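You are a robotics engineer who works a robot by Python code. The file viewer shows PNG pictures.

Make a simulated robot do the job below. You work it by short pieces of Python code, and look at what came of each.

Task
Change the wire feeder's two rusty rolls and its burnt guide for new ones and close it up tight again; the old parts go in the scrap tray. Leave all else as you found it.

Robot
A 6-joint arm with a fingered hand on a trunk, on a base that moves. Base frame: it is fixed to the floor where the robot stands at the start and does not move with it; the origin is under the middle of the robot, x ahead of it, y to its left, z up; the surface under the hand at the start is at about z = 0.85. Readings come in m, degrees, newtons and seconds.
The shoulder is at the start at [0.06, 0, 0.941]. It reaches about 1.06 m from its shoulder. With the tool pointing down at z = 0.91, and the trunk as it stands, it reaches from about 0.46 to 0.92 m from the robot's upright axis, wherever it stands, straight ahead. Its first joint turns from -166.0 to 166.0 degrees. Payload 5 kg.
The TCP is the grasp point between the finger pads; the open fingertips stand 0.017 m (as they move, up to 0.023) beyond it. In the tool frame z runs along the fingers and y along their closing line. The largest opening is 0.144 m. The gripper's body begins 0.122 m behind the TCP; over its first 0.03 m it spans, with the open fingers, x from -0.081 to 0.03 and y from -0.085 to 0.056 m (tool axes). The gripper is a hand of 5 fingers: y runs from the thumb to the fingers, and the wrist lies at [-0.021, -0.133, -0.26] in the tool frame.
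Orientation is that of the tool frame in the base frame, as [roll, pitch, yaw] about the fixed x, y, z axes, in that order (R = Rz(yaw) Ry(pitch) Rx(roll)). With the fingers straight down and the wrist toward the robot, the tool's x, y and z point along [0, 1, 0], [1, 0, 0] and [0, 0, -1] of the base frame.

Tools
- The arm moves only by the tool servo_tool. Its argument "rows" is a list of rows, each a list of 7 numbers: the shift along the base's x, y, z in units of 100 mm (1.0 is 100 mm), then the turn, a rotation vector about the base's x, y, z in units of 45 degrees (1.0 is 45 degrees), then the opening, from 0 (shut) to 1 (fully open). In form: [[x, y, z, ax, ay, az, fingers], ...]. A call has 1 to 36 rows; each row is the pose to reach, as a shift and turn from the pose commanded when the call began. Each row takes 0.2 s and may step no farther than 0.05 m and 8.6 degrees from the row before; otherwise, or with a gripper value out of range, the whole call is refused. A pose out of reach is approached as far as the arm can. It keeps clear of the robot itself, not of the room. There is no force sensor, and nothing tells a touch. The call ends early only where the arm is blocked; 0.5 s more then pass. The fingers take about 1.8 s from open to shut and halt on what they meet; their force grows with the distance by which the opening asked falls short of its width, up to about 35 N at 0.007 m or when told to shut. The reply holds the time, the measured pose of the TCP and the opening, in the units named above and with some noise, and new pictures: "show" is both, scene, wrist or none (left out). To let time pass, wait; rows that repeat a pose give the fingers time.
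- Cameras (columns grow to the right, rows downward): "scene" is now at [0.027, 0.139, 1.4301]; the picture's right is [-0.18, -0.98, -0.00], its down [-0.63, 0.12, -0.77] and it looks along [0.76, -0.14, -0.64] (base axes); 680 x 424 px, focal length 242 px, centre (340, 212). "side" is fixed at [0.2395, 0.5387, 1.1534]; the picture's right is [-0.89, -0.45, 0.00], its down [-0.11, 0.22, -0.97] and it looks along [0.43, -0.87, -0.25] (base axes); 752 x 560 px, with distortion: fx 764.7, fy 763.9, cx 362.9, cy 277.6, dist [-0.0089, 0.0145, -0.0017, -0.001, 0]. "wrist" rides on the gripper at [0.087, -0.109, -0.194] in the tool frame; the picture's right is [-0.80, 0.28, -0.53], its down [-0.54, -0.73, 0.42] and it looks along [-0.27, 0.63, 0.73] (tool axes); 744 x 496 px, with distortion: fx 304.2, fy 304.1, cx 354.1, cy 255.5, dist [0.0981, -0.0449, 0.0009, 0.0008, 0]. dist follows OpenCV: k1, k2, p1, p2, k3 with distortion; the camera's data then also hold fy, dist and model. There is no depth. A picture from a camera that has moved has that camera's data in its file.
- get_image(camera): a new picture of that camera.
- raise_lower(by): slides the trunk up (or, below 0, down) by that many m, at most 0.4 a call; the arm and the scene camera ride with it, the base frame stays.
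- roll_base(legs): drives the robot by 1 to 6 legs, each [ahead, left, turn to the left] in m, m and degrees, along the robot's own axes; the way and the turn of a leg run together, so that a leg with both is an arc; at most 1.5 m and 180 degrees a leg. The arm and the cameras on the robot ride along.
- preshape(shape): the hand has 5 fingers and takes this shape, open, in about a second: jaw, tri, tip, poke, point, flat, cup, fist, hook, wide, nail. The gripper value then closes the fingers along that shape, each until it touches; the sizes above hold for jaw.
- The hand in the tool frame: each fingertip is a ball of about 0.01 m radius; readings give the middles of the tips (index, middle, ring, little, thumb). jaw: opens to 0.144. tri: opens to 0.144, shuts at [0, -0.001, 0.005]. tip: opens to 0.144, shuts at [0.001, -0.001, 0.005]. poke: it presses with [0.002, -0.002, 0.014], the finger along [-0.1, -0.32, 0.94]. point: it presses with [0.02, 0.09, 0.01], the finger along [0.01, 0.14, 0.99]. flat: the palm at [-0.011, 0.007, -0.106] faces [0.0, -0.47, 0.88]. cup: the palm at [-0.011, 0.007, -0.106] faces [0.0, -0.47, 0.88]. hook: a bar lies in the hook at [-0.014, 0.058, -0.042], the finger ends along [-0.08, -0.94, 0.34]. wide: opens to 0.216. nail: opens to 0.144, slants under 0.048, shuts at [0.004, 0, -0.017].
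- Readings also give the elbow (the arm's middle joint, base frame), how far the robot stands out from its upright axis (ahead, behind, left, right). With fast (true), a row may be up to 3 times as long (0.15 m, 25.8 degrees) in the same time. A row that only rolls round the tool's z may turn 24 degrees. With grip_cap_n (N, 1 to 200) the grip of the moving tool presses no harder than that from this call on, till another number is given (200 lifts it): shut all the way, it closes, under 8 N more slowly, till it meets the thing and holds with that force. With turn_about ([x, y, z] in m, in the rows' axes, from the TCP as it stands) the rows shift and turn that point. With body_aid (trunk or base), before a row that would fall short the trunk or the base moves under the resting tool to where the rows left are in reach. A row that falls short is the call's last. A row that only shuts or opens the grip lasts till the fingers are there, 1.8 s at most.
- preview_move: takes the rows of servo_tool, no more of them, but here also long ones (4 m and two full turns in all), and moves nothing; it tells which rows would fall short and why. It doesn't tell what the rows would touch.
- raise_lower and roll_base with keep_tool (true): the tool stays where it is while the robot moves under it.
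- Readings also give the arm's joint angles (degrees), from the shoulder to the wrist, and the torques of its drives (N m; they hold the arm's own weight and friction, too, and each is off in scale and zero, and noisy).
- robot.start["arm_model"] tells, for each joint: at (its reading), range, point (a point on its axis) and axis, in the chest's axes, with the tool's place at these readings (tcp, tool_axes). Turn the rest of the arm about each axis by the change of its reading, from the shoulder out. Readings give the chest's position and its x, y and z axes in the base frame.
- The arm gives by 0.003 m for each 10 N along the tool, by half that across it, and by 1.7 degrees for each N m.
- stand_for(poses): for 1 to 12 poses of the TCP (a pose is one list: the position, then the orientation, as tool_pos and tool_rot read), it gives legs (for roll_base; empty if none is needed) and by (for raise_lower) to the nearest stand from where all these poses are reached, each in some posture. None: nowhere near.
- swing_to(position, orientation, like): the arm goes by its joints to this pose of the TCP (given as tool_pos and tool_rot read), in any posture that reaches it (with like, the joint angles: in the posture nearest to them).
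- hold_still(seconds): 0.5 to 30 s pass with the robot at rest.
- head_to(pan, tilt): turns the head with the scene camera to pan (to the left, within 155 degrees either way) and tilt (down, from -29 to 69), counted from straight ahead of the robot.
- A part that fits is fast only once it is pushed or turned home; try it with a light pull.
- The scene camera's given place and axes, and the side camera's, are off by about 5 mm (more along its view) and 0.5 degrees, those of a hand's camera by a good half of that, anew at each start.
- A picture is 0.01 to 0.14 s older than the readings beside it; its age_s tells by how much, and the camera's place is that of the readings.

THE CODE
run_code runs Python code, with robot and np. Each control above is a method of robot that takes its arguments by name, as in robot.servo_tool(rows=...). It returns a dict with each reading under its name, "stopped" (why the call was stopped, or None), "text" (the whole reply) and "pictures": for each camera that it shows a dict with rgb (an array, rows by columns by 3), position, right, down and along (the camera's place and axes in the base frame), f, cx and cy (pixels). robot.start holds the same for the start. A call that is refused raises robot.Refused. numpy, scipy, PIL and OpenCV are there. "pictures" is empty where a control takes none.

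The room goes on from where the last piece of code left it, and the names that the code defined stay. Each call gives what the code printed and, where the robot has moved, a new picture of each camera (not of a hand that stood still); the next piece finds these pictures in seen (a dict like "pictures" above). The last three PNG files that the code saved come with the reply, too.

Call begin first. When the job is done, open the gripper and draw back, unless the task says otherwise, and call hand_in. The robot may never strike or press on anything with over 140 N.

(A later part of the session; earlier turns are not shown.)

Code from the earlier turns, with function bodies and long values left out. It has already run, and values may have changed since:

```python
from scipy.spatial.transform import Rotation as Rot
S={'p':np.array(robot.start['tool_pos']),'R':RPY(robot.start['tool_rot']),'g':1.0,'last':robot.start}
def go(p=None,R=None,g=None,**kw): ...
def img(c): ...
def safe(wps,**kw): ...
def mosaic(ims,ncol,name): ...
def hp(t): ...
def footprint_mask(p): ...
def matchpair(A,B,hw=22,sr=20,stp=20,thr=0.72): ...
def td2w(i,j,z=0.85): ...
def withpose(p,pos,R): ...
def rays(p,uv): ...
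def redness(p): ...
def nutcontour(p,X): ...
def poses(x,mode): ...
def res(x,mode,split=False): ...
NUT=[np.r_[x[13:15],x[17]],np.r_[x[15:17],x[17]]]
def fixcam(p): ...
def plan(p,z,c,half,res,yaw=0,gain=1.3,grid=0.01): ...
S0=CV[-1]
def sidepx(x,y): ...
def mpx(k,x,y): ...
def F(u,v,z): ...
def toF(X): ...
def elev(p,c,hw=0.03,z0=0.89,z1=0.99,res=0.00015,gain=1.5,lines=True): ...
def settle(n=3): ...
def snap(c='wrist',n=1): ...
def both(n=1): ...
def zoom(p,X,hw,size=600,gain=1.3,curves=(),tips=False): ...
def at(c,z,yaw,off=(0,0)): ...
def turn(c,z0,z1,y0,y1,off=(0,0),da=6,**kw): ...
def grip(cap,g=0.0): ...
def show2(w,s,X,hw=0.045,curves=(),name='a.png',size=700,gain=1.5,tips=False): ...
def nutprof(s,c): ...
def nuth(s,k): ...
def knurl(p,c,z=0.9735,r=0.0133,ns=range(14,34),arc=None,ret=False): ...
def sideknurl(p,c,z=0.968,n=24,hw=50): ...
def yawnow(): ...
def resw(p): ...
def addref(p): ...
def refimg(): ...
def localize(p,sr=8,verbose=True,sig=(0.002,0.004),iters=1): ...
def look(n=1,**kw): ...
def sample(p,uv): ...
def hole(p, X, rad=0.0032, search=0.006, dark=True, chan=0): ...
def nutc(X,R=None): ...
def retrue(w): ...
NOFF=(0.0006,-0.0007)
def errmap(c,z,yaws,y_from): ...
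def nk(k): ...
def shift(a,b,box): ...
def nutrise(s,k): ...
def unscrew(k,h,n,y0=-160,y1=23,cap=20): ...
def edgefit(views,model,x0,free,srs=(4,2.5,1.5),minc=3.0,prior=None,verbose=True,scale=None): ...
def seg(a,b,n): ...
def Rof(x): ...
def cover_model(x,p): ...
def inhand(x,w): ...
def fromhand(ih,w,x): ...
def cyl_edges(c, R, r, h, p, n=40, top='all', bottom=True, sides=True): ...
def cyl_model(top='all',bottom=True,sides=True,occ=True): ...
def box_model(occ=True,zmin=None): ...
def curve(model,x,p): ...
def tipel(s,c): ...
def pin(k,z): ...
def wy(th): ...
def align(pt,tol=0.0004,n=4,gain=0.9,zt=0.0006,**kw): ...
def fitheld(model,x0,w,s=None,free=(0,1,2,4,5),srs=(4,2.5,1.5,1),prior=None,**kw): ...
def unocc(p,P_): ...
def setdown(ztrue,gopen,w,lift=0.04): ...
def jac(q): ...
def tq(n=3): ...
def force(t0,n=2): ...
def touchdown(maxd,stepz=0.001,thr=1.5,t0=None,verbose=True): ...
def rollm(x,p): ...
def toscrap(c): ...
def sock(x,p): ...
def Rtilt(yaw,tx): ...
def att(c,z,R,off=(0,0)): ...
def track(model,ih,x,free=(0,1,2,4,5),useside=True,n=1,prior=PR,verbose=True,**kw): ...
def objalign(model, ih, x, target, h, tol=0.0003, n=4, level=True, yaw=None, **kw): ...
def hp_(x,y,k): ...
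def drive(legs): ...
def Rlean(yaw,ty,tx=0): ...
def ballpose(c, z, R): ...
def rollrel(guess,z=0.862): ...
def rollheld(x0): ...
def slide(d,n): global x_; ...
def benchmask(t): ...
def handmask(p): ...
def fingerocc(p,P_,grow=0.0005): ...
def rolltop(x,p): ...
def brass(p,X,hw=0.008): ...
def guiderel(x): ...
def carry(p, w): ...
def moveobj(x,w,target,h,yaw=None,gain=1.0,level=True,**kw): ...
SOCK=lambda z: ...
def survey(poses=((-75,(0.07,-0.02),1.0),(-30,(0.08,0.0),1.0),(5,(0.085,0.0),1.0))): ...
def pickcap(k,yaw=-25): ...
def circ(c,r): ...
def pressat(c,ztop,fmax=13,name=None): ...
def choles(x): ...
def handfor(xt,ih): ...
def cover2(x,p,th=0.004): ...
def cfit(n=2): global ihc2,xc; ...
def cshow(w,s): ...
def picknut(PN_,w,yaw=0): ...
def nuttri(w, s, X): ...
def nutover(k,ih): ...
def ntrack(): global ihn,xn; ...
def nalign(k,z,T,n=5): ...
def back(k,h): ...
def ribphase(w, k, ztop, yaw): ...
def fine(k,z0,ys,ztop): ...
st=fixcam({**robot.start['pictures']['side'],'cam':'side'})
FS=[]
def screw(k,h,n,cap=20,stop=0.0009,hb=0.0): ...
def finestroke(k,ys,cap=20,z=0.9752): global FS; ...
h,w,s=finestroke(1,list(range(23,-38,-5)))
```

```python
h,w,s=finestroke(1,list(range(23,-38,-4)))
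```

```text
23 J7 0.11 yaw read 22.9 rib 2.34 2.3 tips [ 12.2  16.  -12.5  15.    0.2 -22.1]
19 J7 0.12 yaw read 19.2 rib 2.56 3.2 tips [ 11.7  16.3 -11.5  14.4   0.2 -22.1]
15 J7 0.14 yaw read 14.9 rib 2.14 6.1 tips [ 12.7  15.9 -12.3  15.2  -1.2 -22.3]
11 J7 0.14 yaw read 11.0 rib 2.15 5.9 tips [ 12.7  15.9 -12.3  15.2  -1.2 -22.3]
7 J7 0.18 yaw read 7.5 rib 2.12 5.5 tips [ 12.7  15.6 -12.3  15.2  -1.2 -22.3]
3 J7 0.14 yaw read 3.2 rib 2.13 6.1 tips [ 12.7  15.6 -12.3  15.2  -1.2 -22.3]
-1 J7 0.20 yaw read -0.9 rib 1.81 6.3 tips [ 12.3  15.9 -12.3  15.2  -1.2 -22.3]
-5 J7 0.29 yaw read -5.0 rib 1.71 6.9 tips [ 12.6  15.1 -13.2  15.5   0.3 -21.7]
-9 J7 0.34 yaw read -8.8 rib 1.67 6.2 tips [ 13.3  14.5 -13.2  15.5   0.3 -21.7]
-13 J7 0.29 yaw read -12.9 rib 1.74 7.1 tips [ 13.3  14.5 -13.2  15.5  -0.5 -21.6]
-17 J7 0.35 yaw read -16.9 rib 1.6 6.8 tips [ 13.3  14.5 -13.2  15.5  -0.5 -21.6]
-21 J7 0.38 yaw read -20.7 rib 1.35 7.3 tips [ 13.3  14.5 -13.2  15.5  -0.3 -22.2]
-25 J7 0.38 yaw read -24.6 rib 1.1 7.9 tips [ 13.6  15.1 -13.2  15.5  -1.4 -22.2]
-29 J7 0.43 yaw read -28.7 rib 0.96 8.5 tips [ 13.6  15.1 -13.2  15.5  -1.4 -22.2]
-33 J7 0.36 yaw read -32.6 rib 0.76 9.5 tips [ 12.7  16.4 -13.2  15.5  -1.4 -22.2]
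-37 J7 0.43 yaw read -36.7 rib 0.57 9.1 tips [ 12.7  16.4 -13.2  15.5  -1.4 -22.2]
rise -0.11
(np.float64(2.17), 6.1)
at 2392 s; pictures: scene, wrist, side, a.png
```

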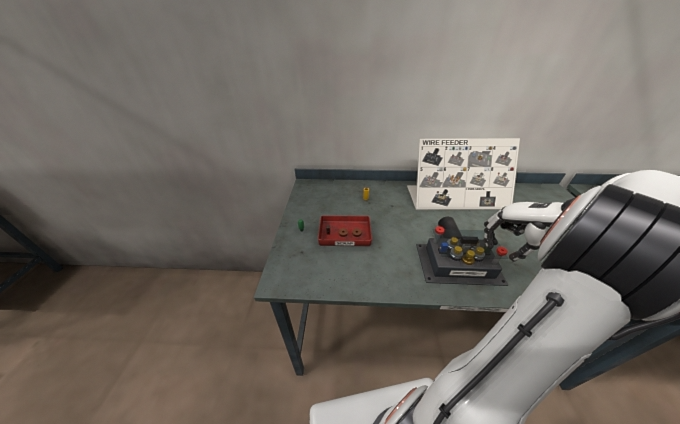

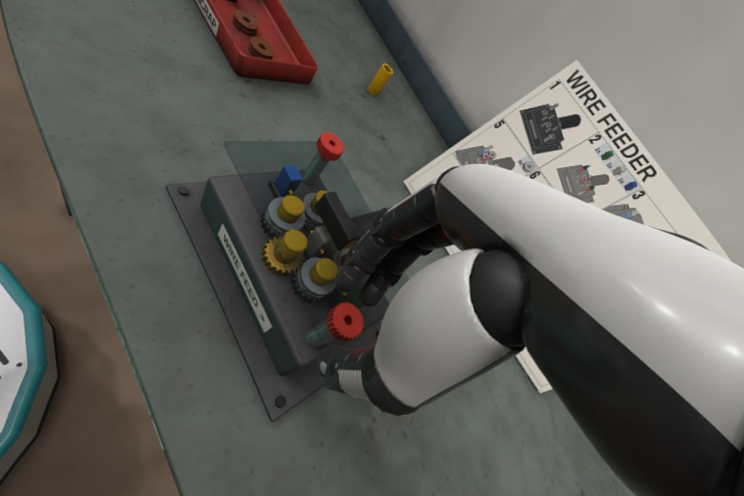

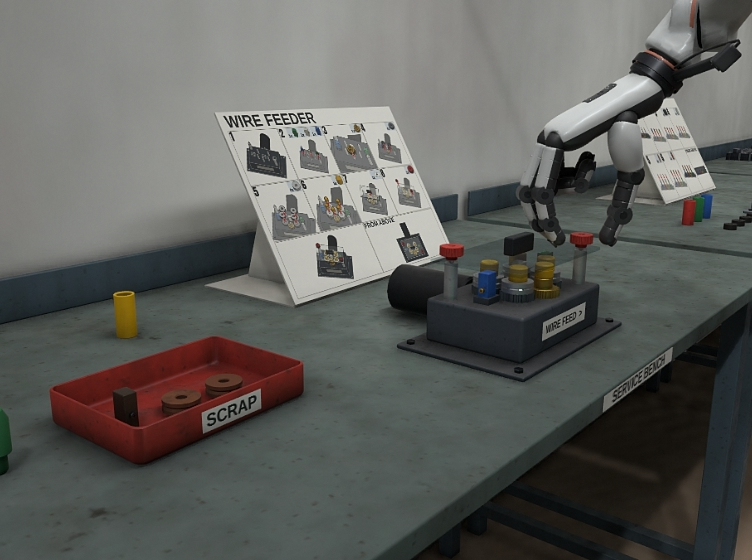

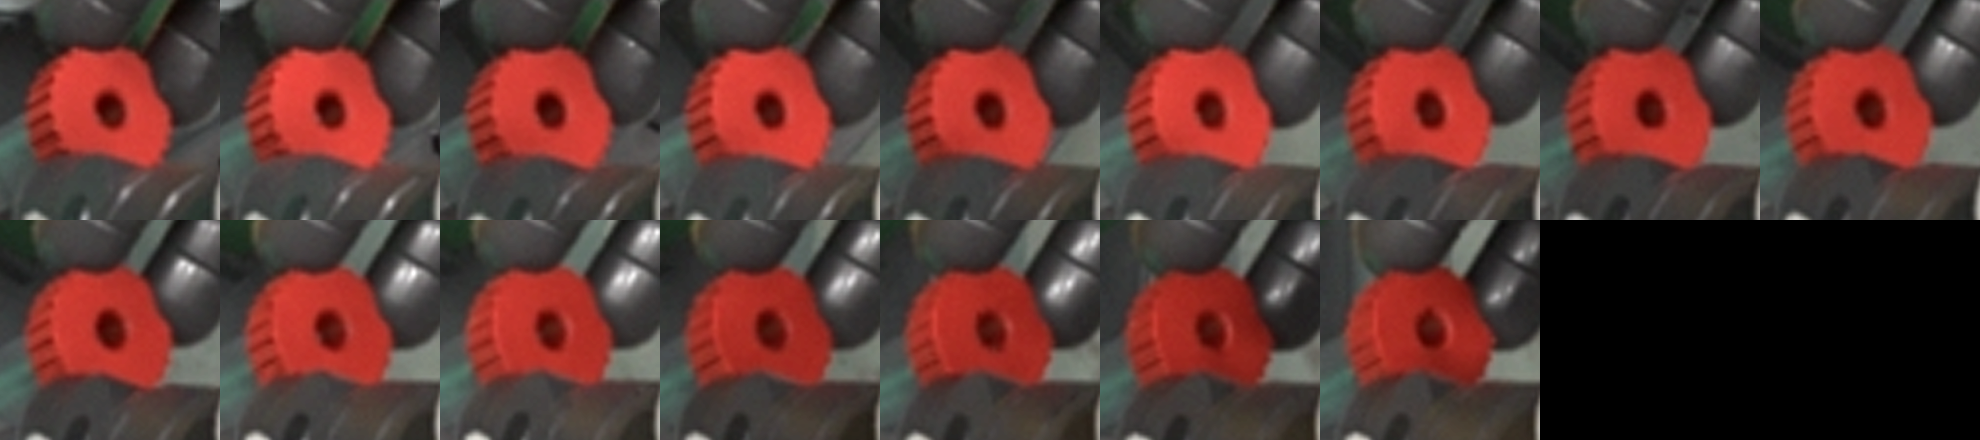

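```python
def tighten(k,cap=20,ymin=-46,z=0.9752,lagmax=24):
    global FS
    go(*at(nk(k),z,23,NOFF),quiet=True);go(g=0,quiet=True,grip_cap_n=cap);settle(2)
    FS=[];lag=0;ph0=None;log=[]
    for y in range(23,ymin-1,-3):
        if y!=S['yaw']:turn(nk(k),z,z,S['yaw'],y,NOFF,quiet=True)
        S['yaw']=y;settle(1);w,s=both(2);a,ph,T=ribphase(w,k,0.973,y);FS.append((y,w,T))
        if ph0 is not None:lag+=(ph-ph0+6)%15-6
        ph0=ph;log.append((y,round(lag,1),float(a)))
        if lag>lagmax:break
    print(log,'nut turned about',23-y-lag)
    mosaic([zoom(w_,T_,0.022,220,1.8) for y,w_,T_ in FS],9,'a.png')
    h,w,s=back(k,0.0);print(sideknurl(s,NUT[k]));return h,w,s
h,w,s=tighten(1)
```

```text
[(23, 0, 2.63), (20, 3.6, 2.12), (17, 6.3, 2.52), (14, 9.0, 2.6), (11, 8.5, 2.16), (8, 8.5, 2.18), (5, 5.1, 1.98), (2, 5.8, 1.94), (-1, 9.5, 2.08), (-4, 11.2, 1.75), (-7, 10.8, 1.78), (-10, 11.4, 1.6), (-13, 11.2, 1.75), (-16, 11.6, 1.61), (-19, 12.2, 1.31), (-22, 13.0, 1.19), (-25, 13.4, 1.21), (-28, 14.3, 1.08), (-31, 15.4, 0.71), (-34, 18.6, 1.32), (-37, 20.3, 0.75), (-40, 21.8, 1.06), (-43, 22.1, 0.86), (-46, 23.7, 0.64)] nut turned about 45.3
rise -0.11
(np.float64(2.23), 4.8)
at 2432 s; pictures: scene, wrist, side, a.png
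```

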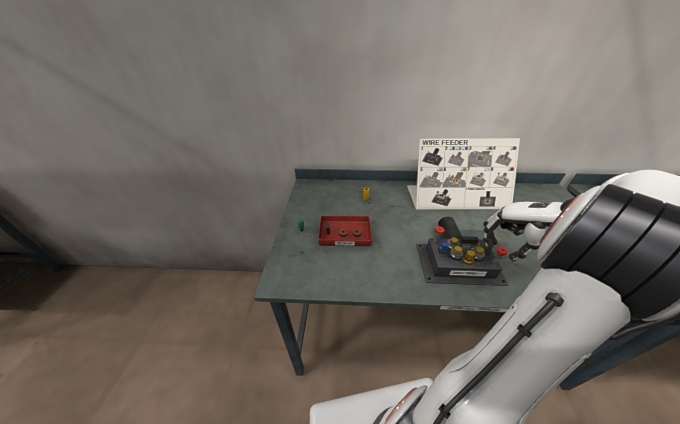

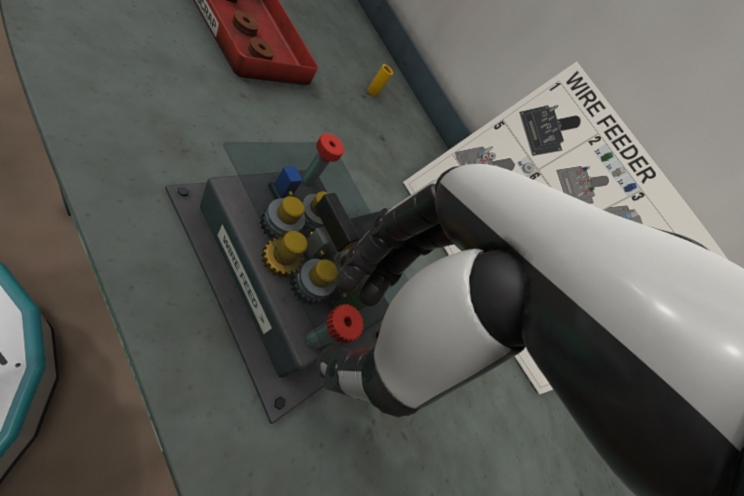

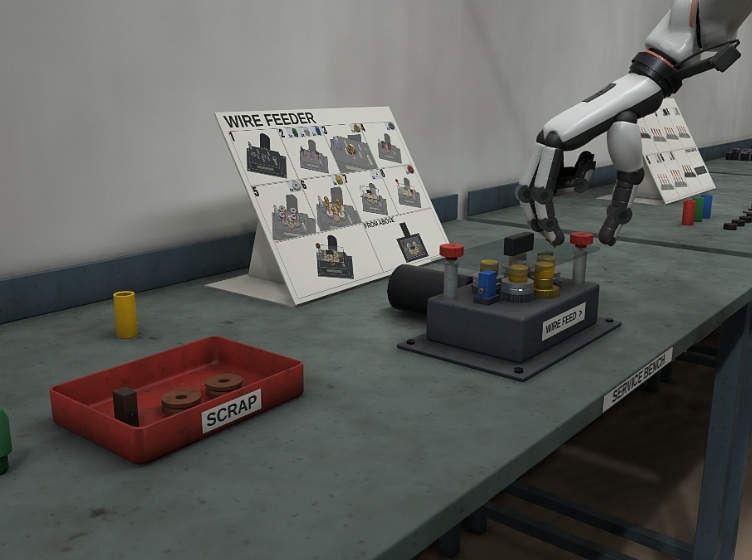

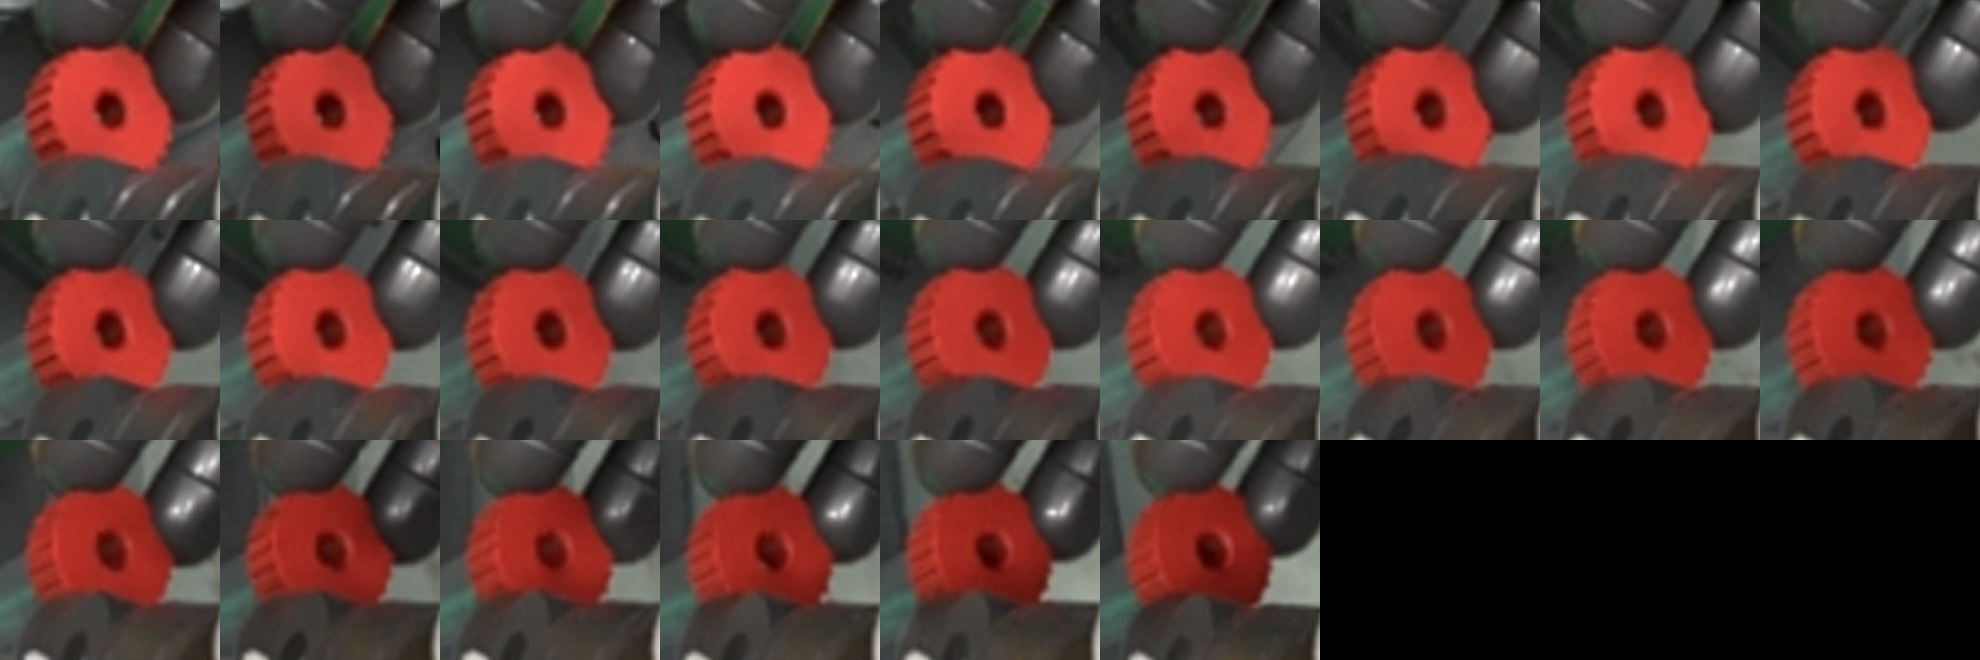

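```python
print(robot.start['tool_pos'],robot.start['tool_rot'],robot.start['joint angles'],robot.start['shape'] if 'shape' in robot.start else None)
go(S['p']+[0,0,0.04],step=0.008,quiet=True)
safe([(np.r_[S['p'][:2],1.07],None,None)],quiet=True)
robot.preshape(shape='jaw');S['g']=1
ps=np.array(robot.start['tool_pos']);Rs=Rot.from_euler('xyz',robot.start['tool_rot'],degrees=True)
print(ps)
if ps[2]>1.04:
    safe([(ps,Rs,1.0)],quiet=True)
settle(3);w,s=both(4)
for k in (0,1):print(k,'start %.2f now %.2f'%(nutrise(S0,k)*1e3,nutrise(s,k)*1e3))
for n,box in dict(label=(535,295,595,345),card=(225,110,400,200),tray=(195,385,270,440),nutR=(568,228,596,252),nutL=(438,240,466,262),handle=(500,228,536,258),tube=(108,285,142,342)).items():print(n,shift(S0,s,box))
mosaic([zoom(v,F(0,0,0.94),0.13,950,1.5) for v in (S0,s)],2,'a.png')
from PIL import Image
Image.fromarray(np.hstack([robot.start['pictures']['side']['rgb'],s['rgb']])).save('b.png')
```

```text
[0.4237, -0.3651, 1.0589] [180.0, 0.0, 90.0] [59.3, -0.1, 0.0, 91.9, 9.1, 83.7, -89.8] jaw
[ 0.4237 -0.3651  1.0589]
0 start 0.00 now -0.23
1 start 0.64 now 0.09
label [-0.01  0.03]
card [-0.  0.]
tray [-1.57 -1.67]
nutR [-0.05  0.26]
nutL [0.02 0.09]
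handle [0.05 0.14]
tube [-0.01  0.  ]
at 2438 s; pictures: scene, wrist, side, a.png, b.png
```

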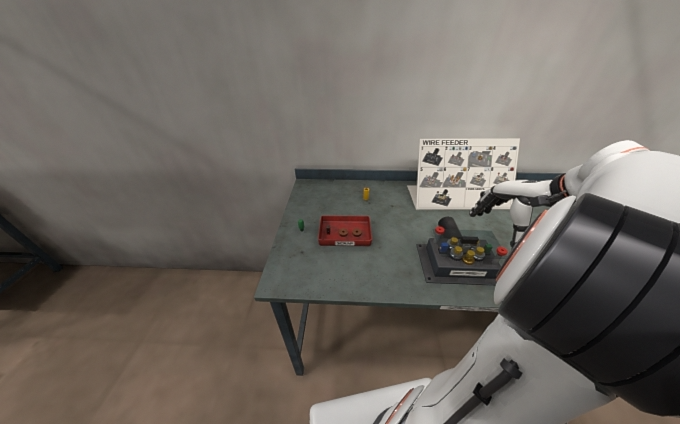

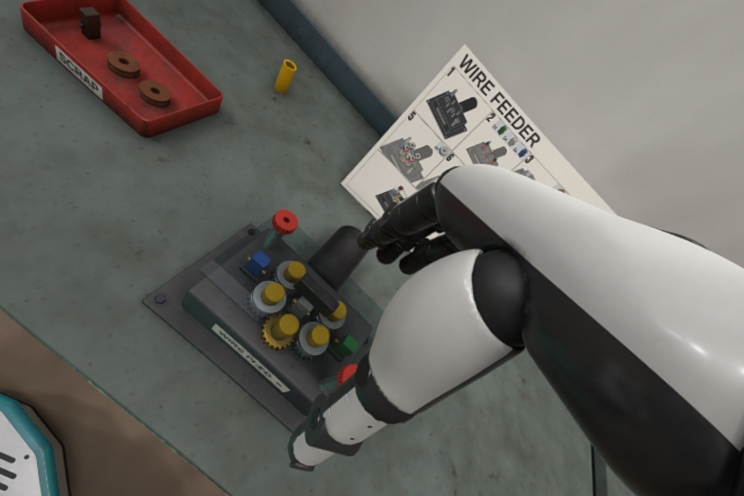

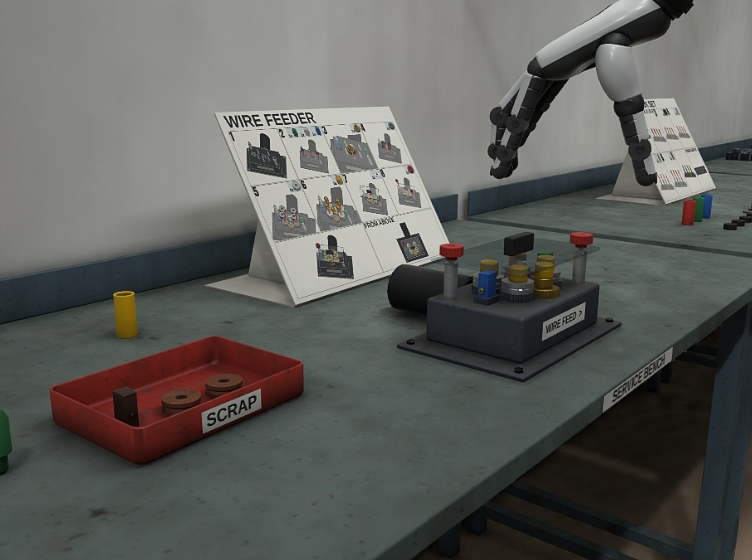

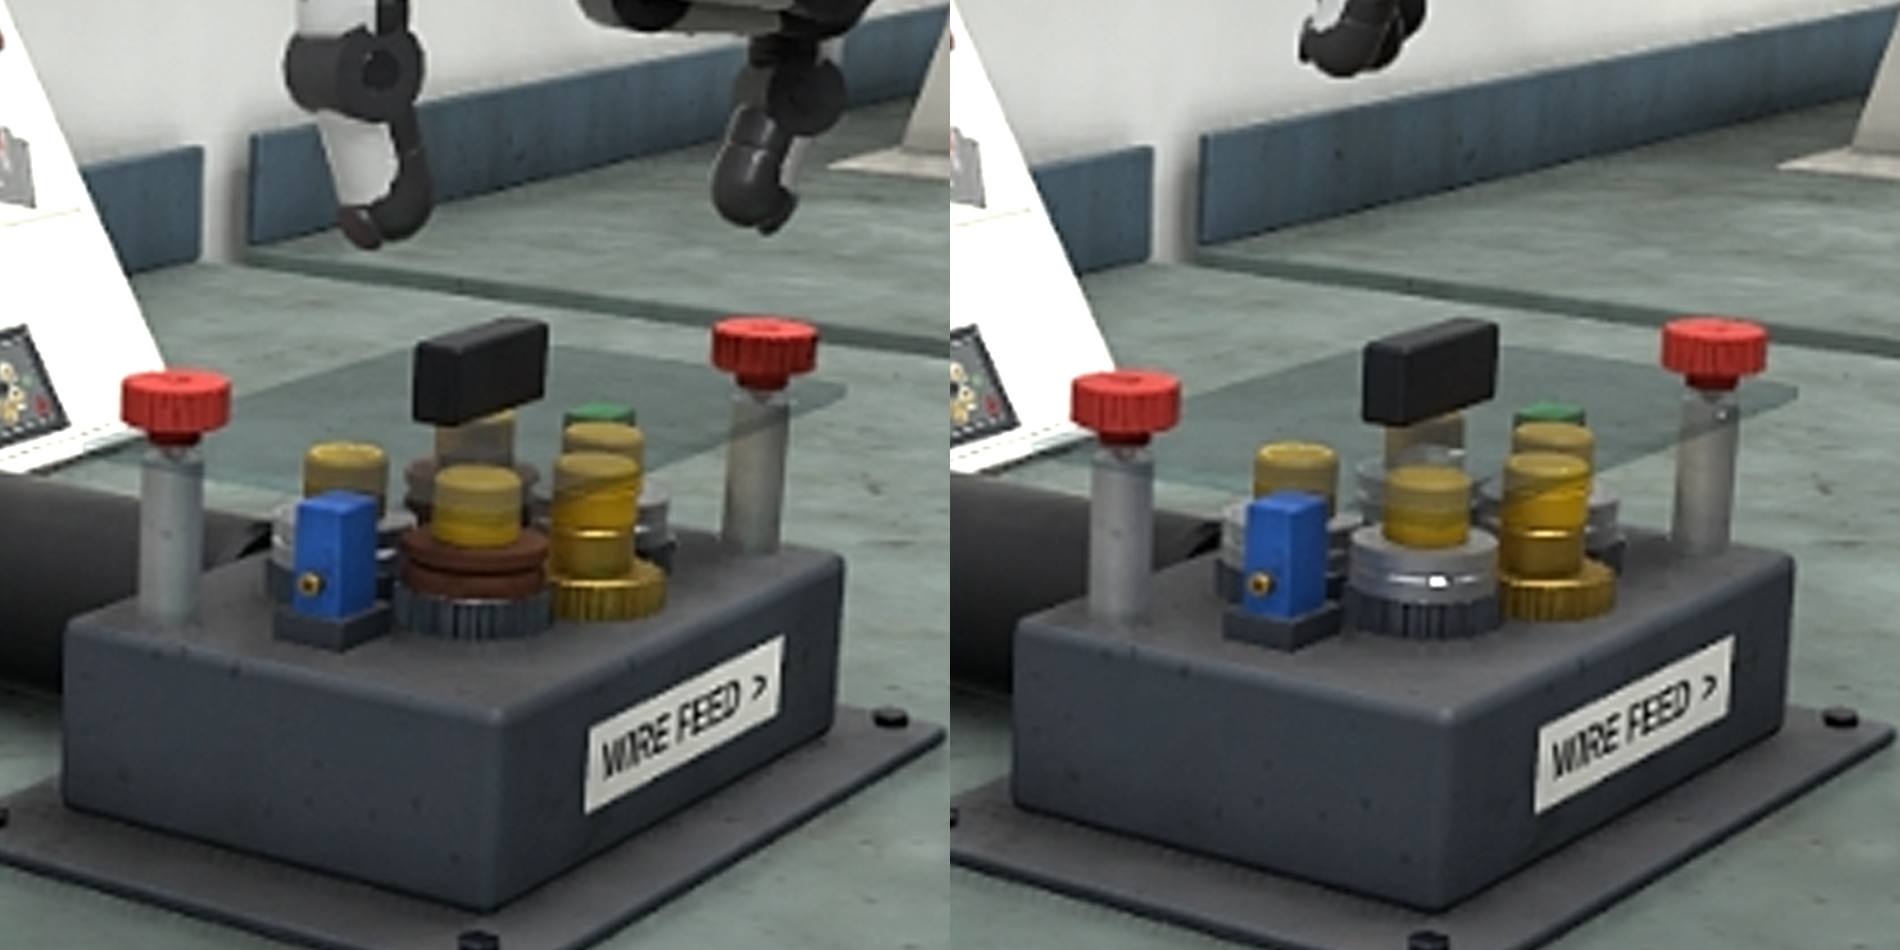

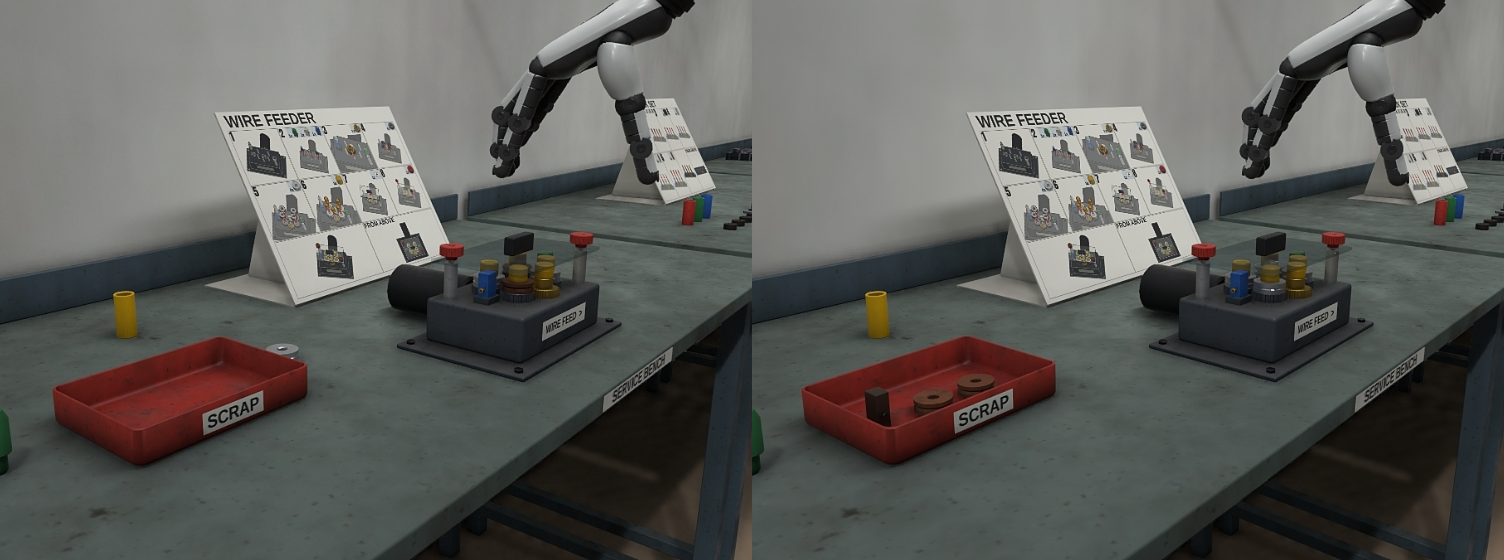

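```python
safe([(np.array([0.40,-0.365,1.17]),None,1.0)],quiet=True)
r=robot.hold_still(seconds=2);print(r['tool_pos'],r['grip_width'])
w,s=both(3)
for k in (0,1):print(k,'start %.2f now %.2f'%(nutrise(st,k)*1e3,nutrise(s,k)*1e3))
mosaic([zoom(w,F(0,0,0.94),0.13,800,1.5),zoom(w,np.array([0.703,0,0.86]),0.14,800,1.5)],2,'a.png')
```

```text
[0.4002, -0.3629, 1.1705] 0.1441
0 start -0.10 now -0.20
1 start 0.27 now 0.19
at 2443 s; pictures: scene, wrist, side, a.png
```

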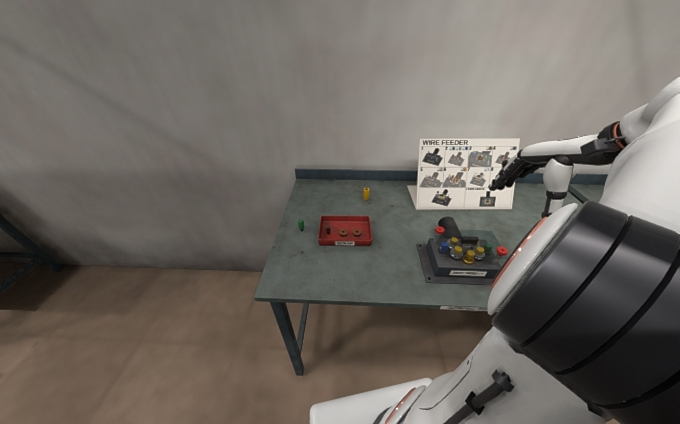

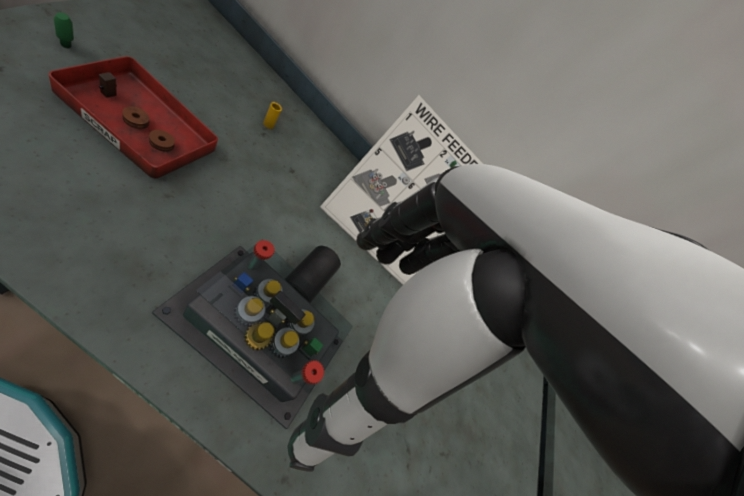

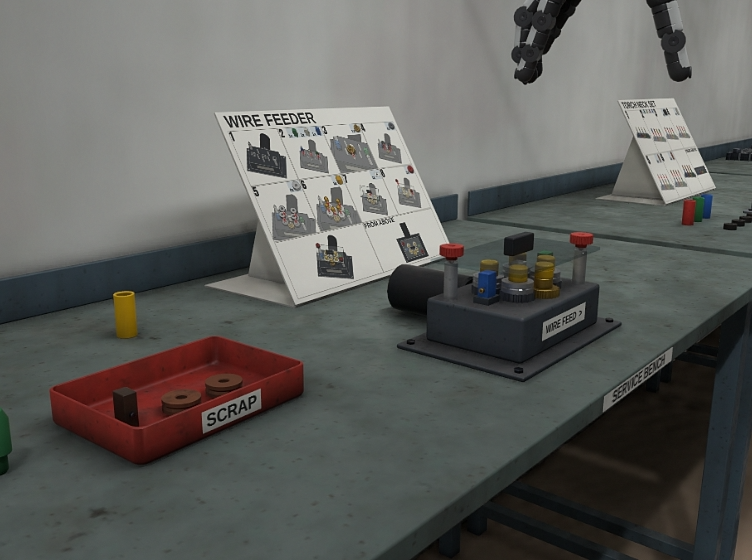

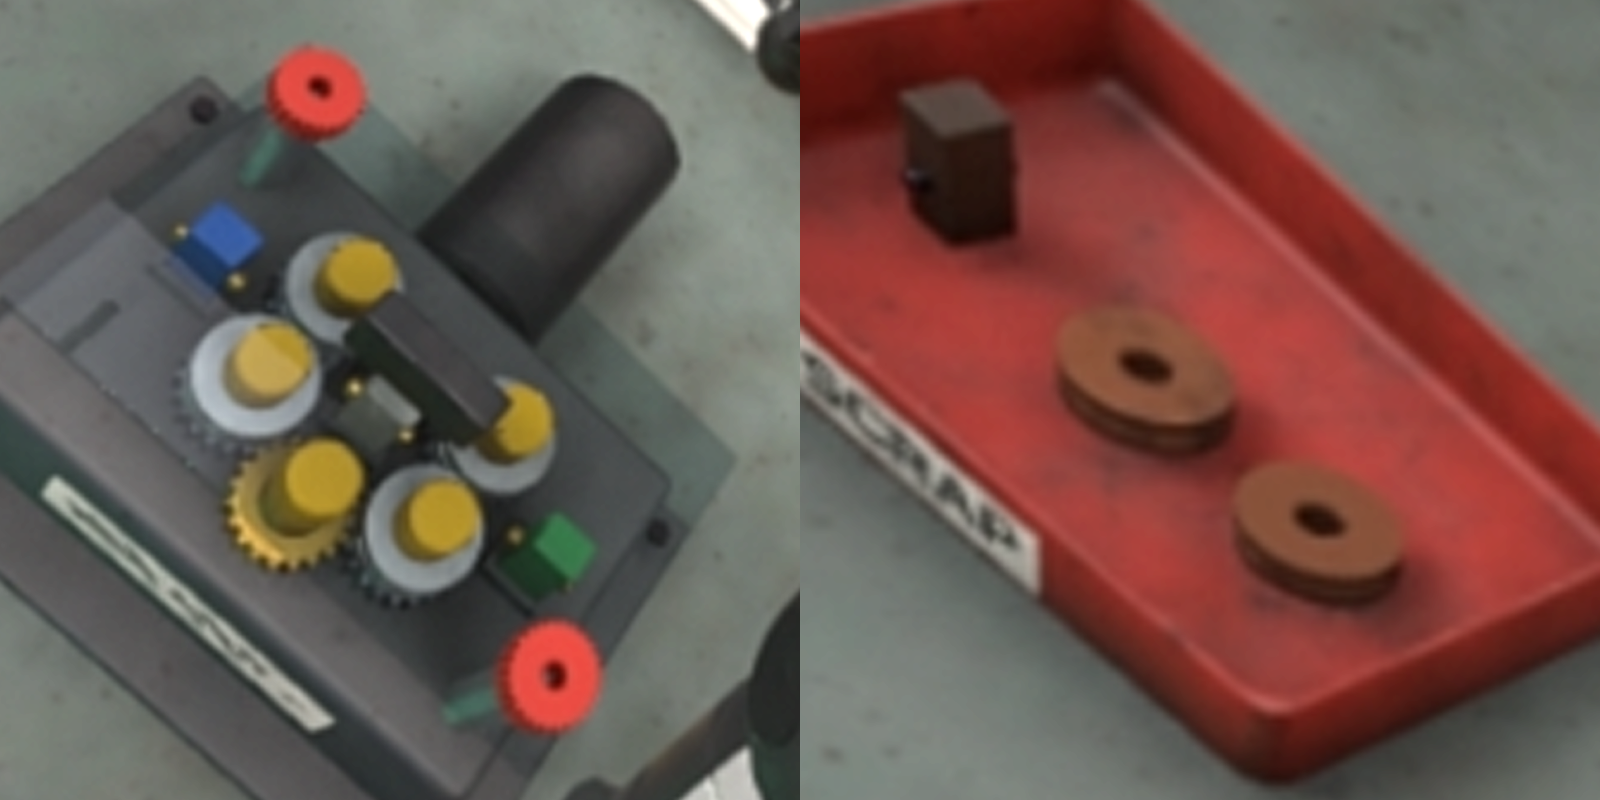

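Request:
hand_in()

```text
Handed in.
```

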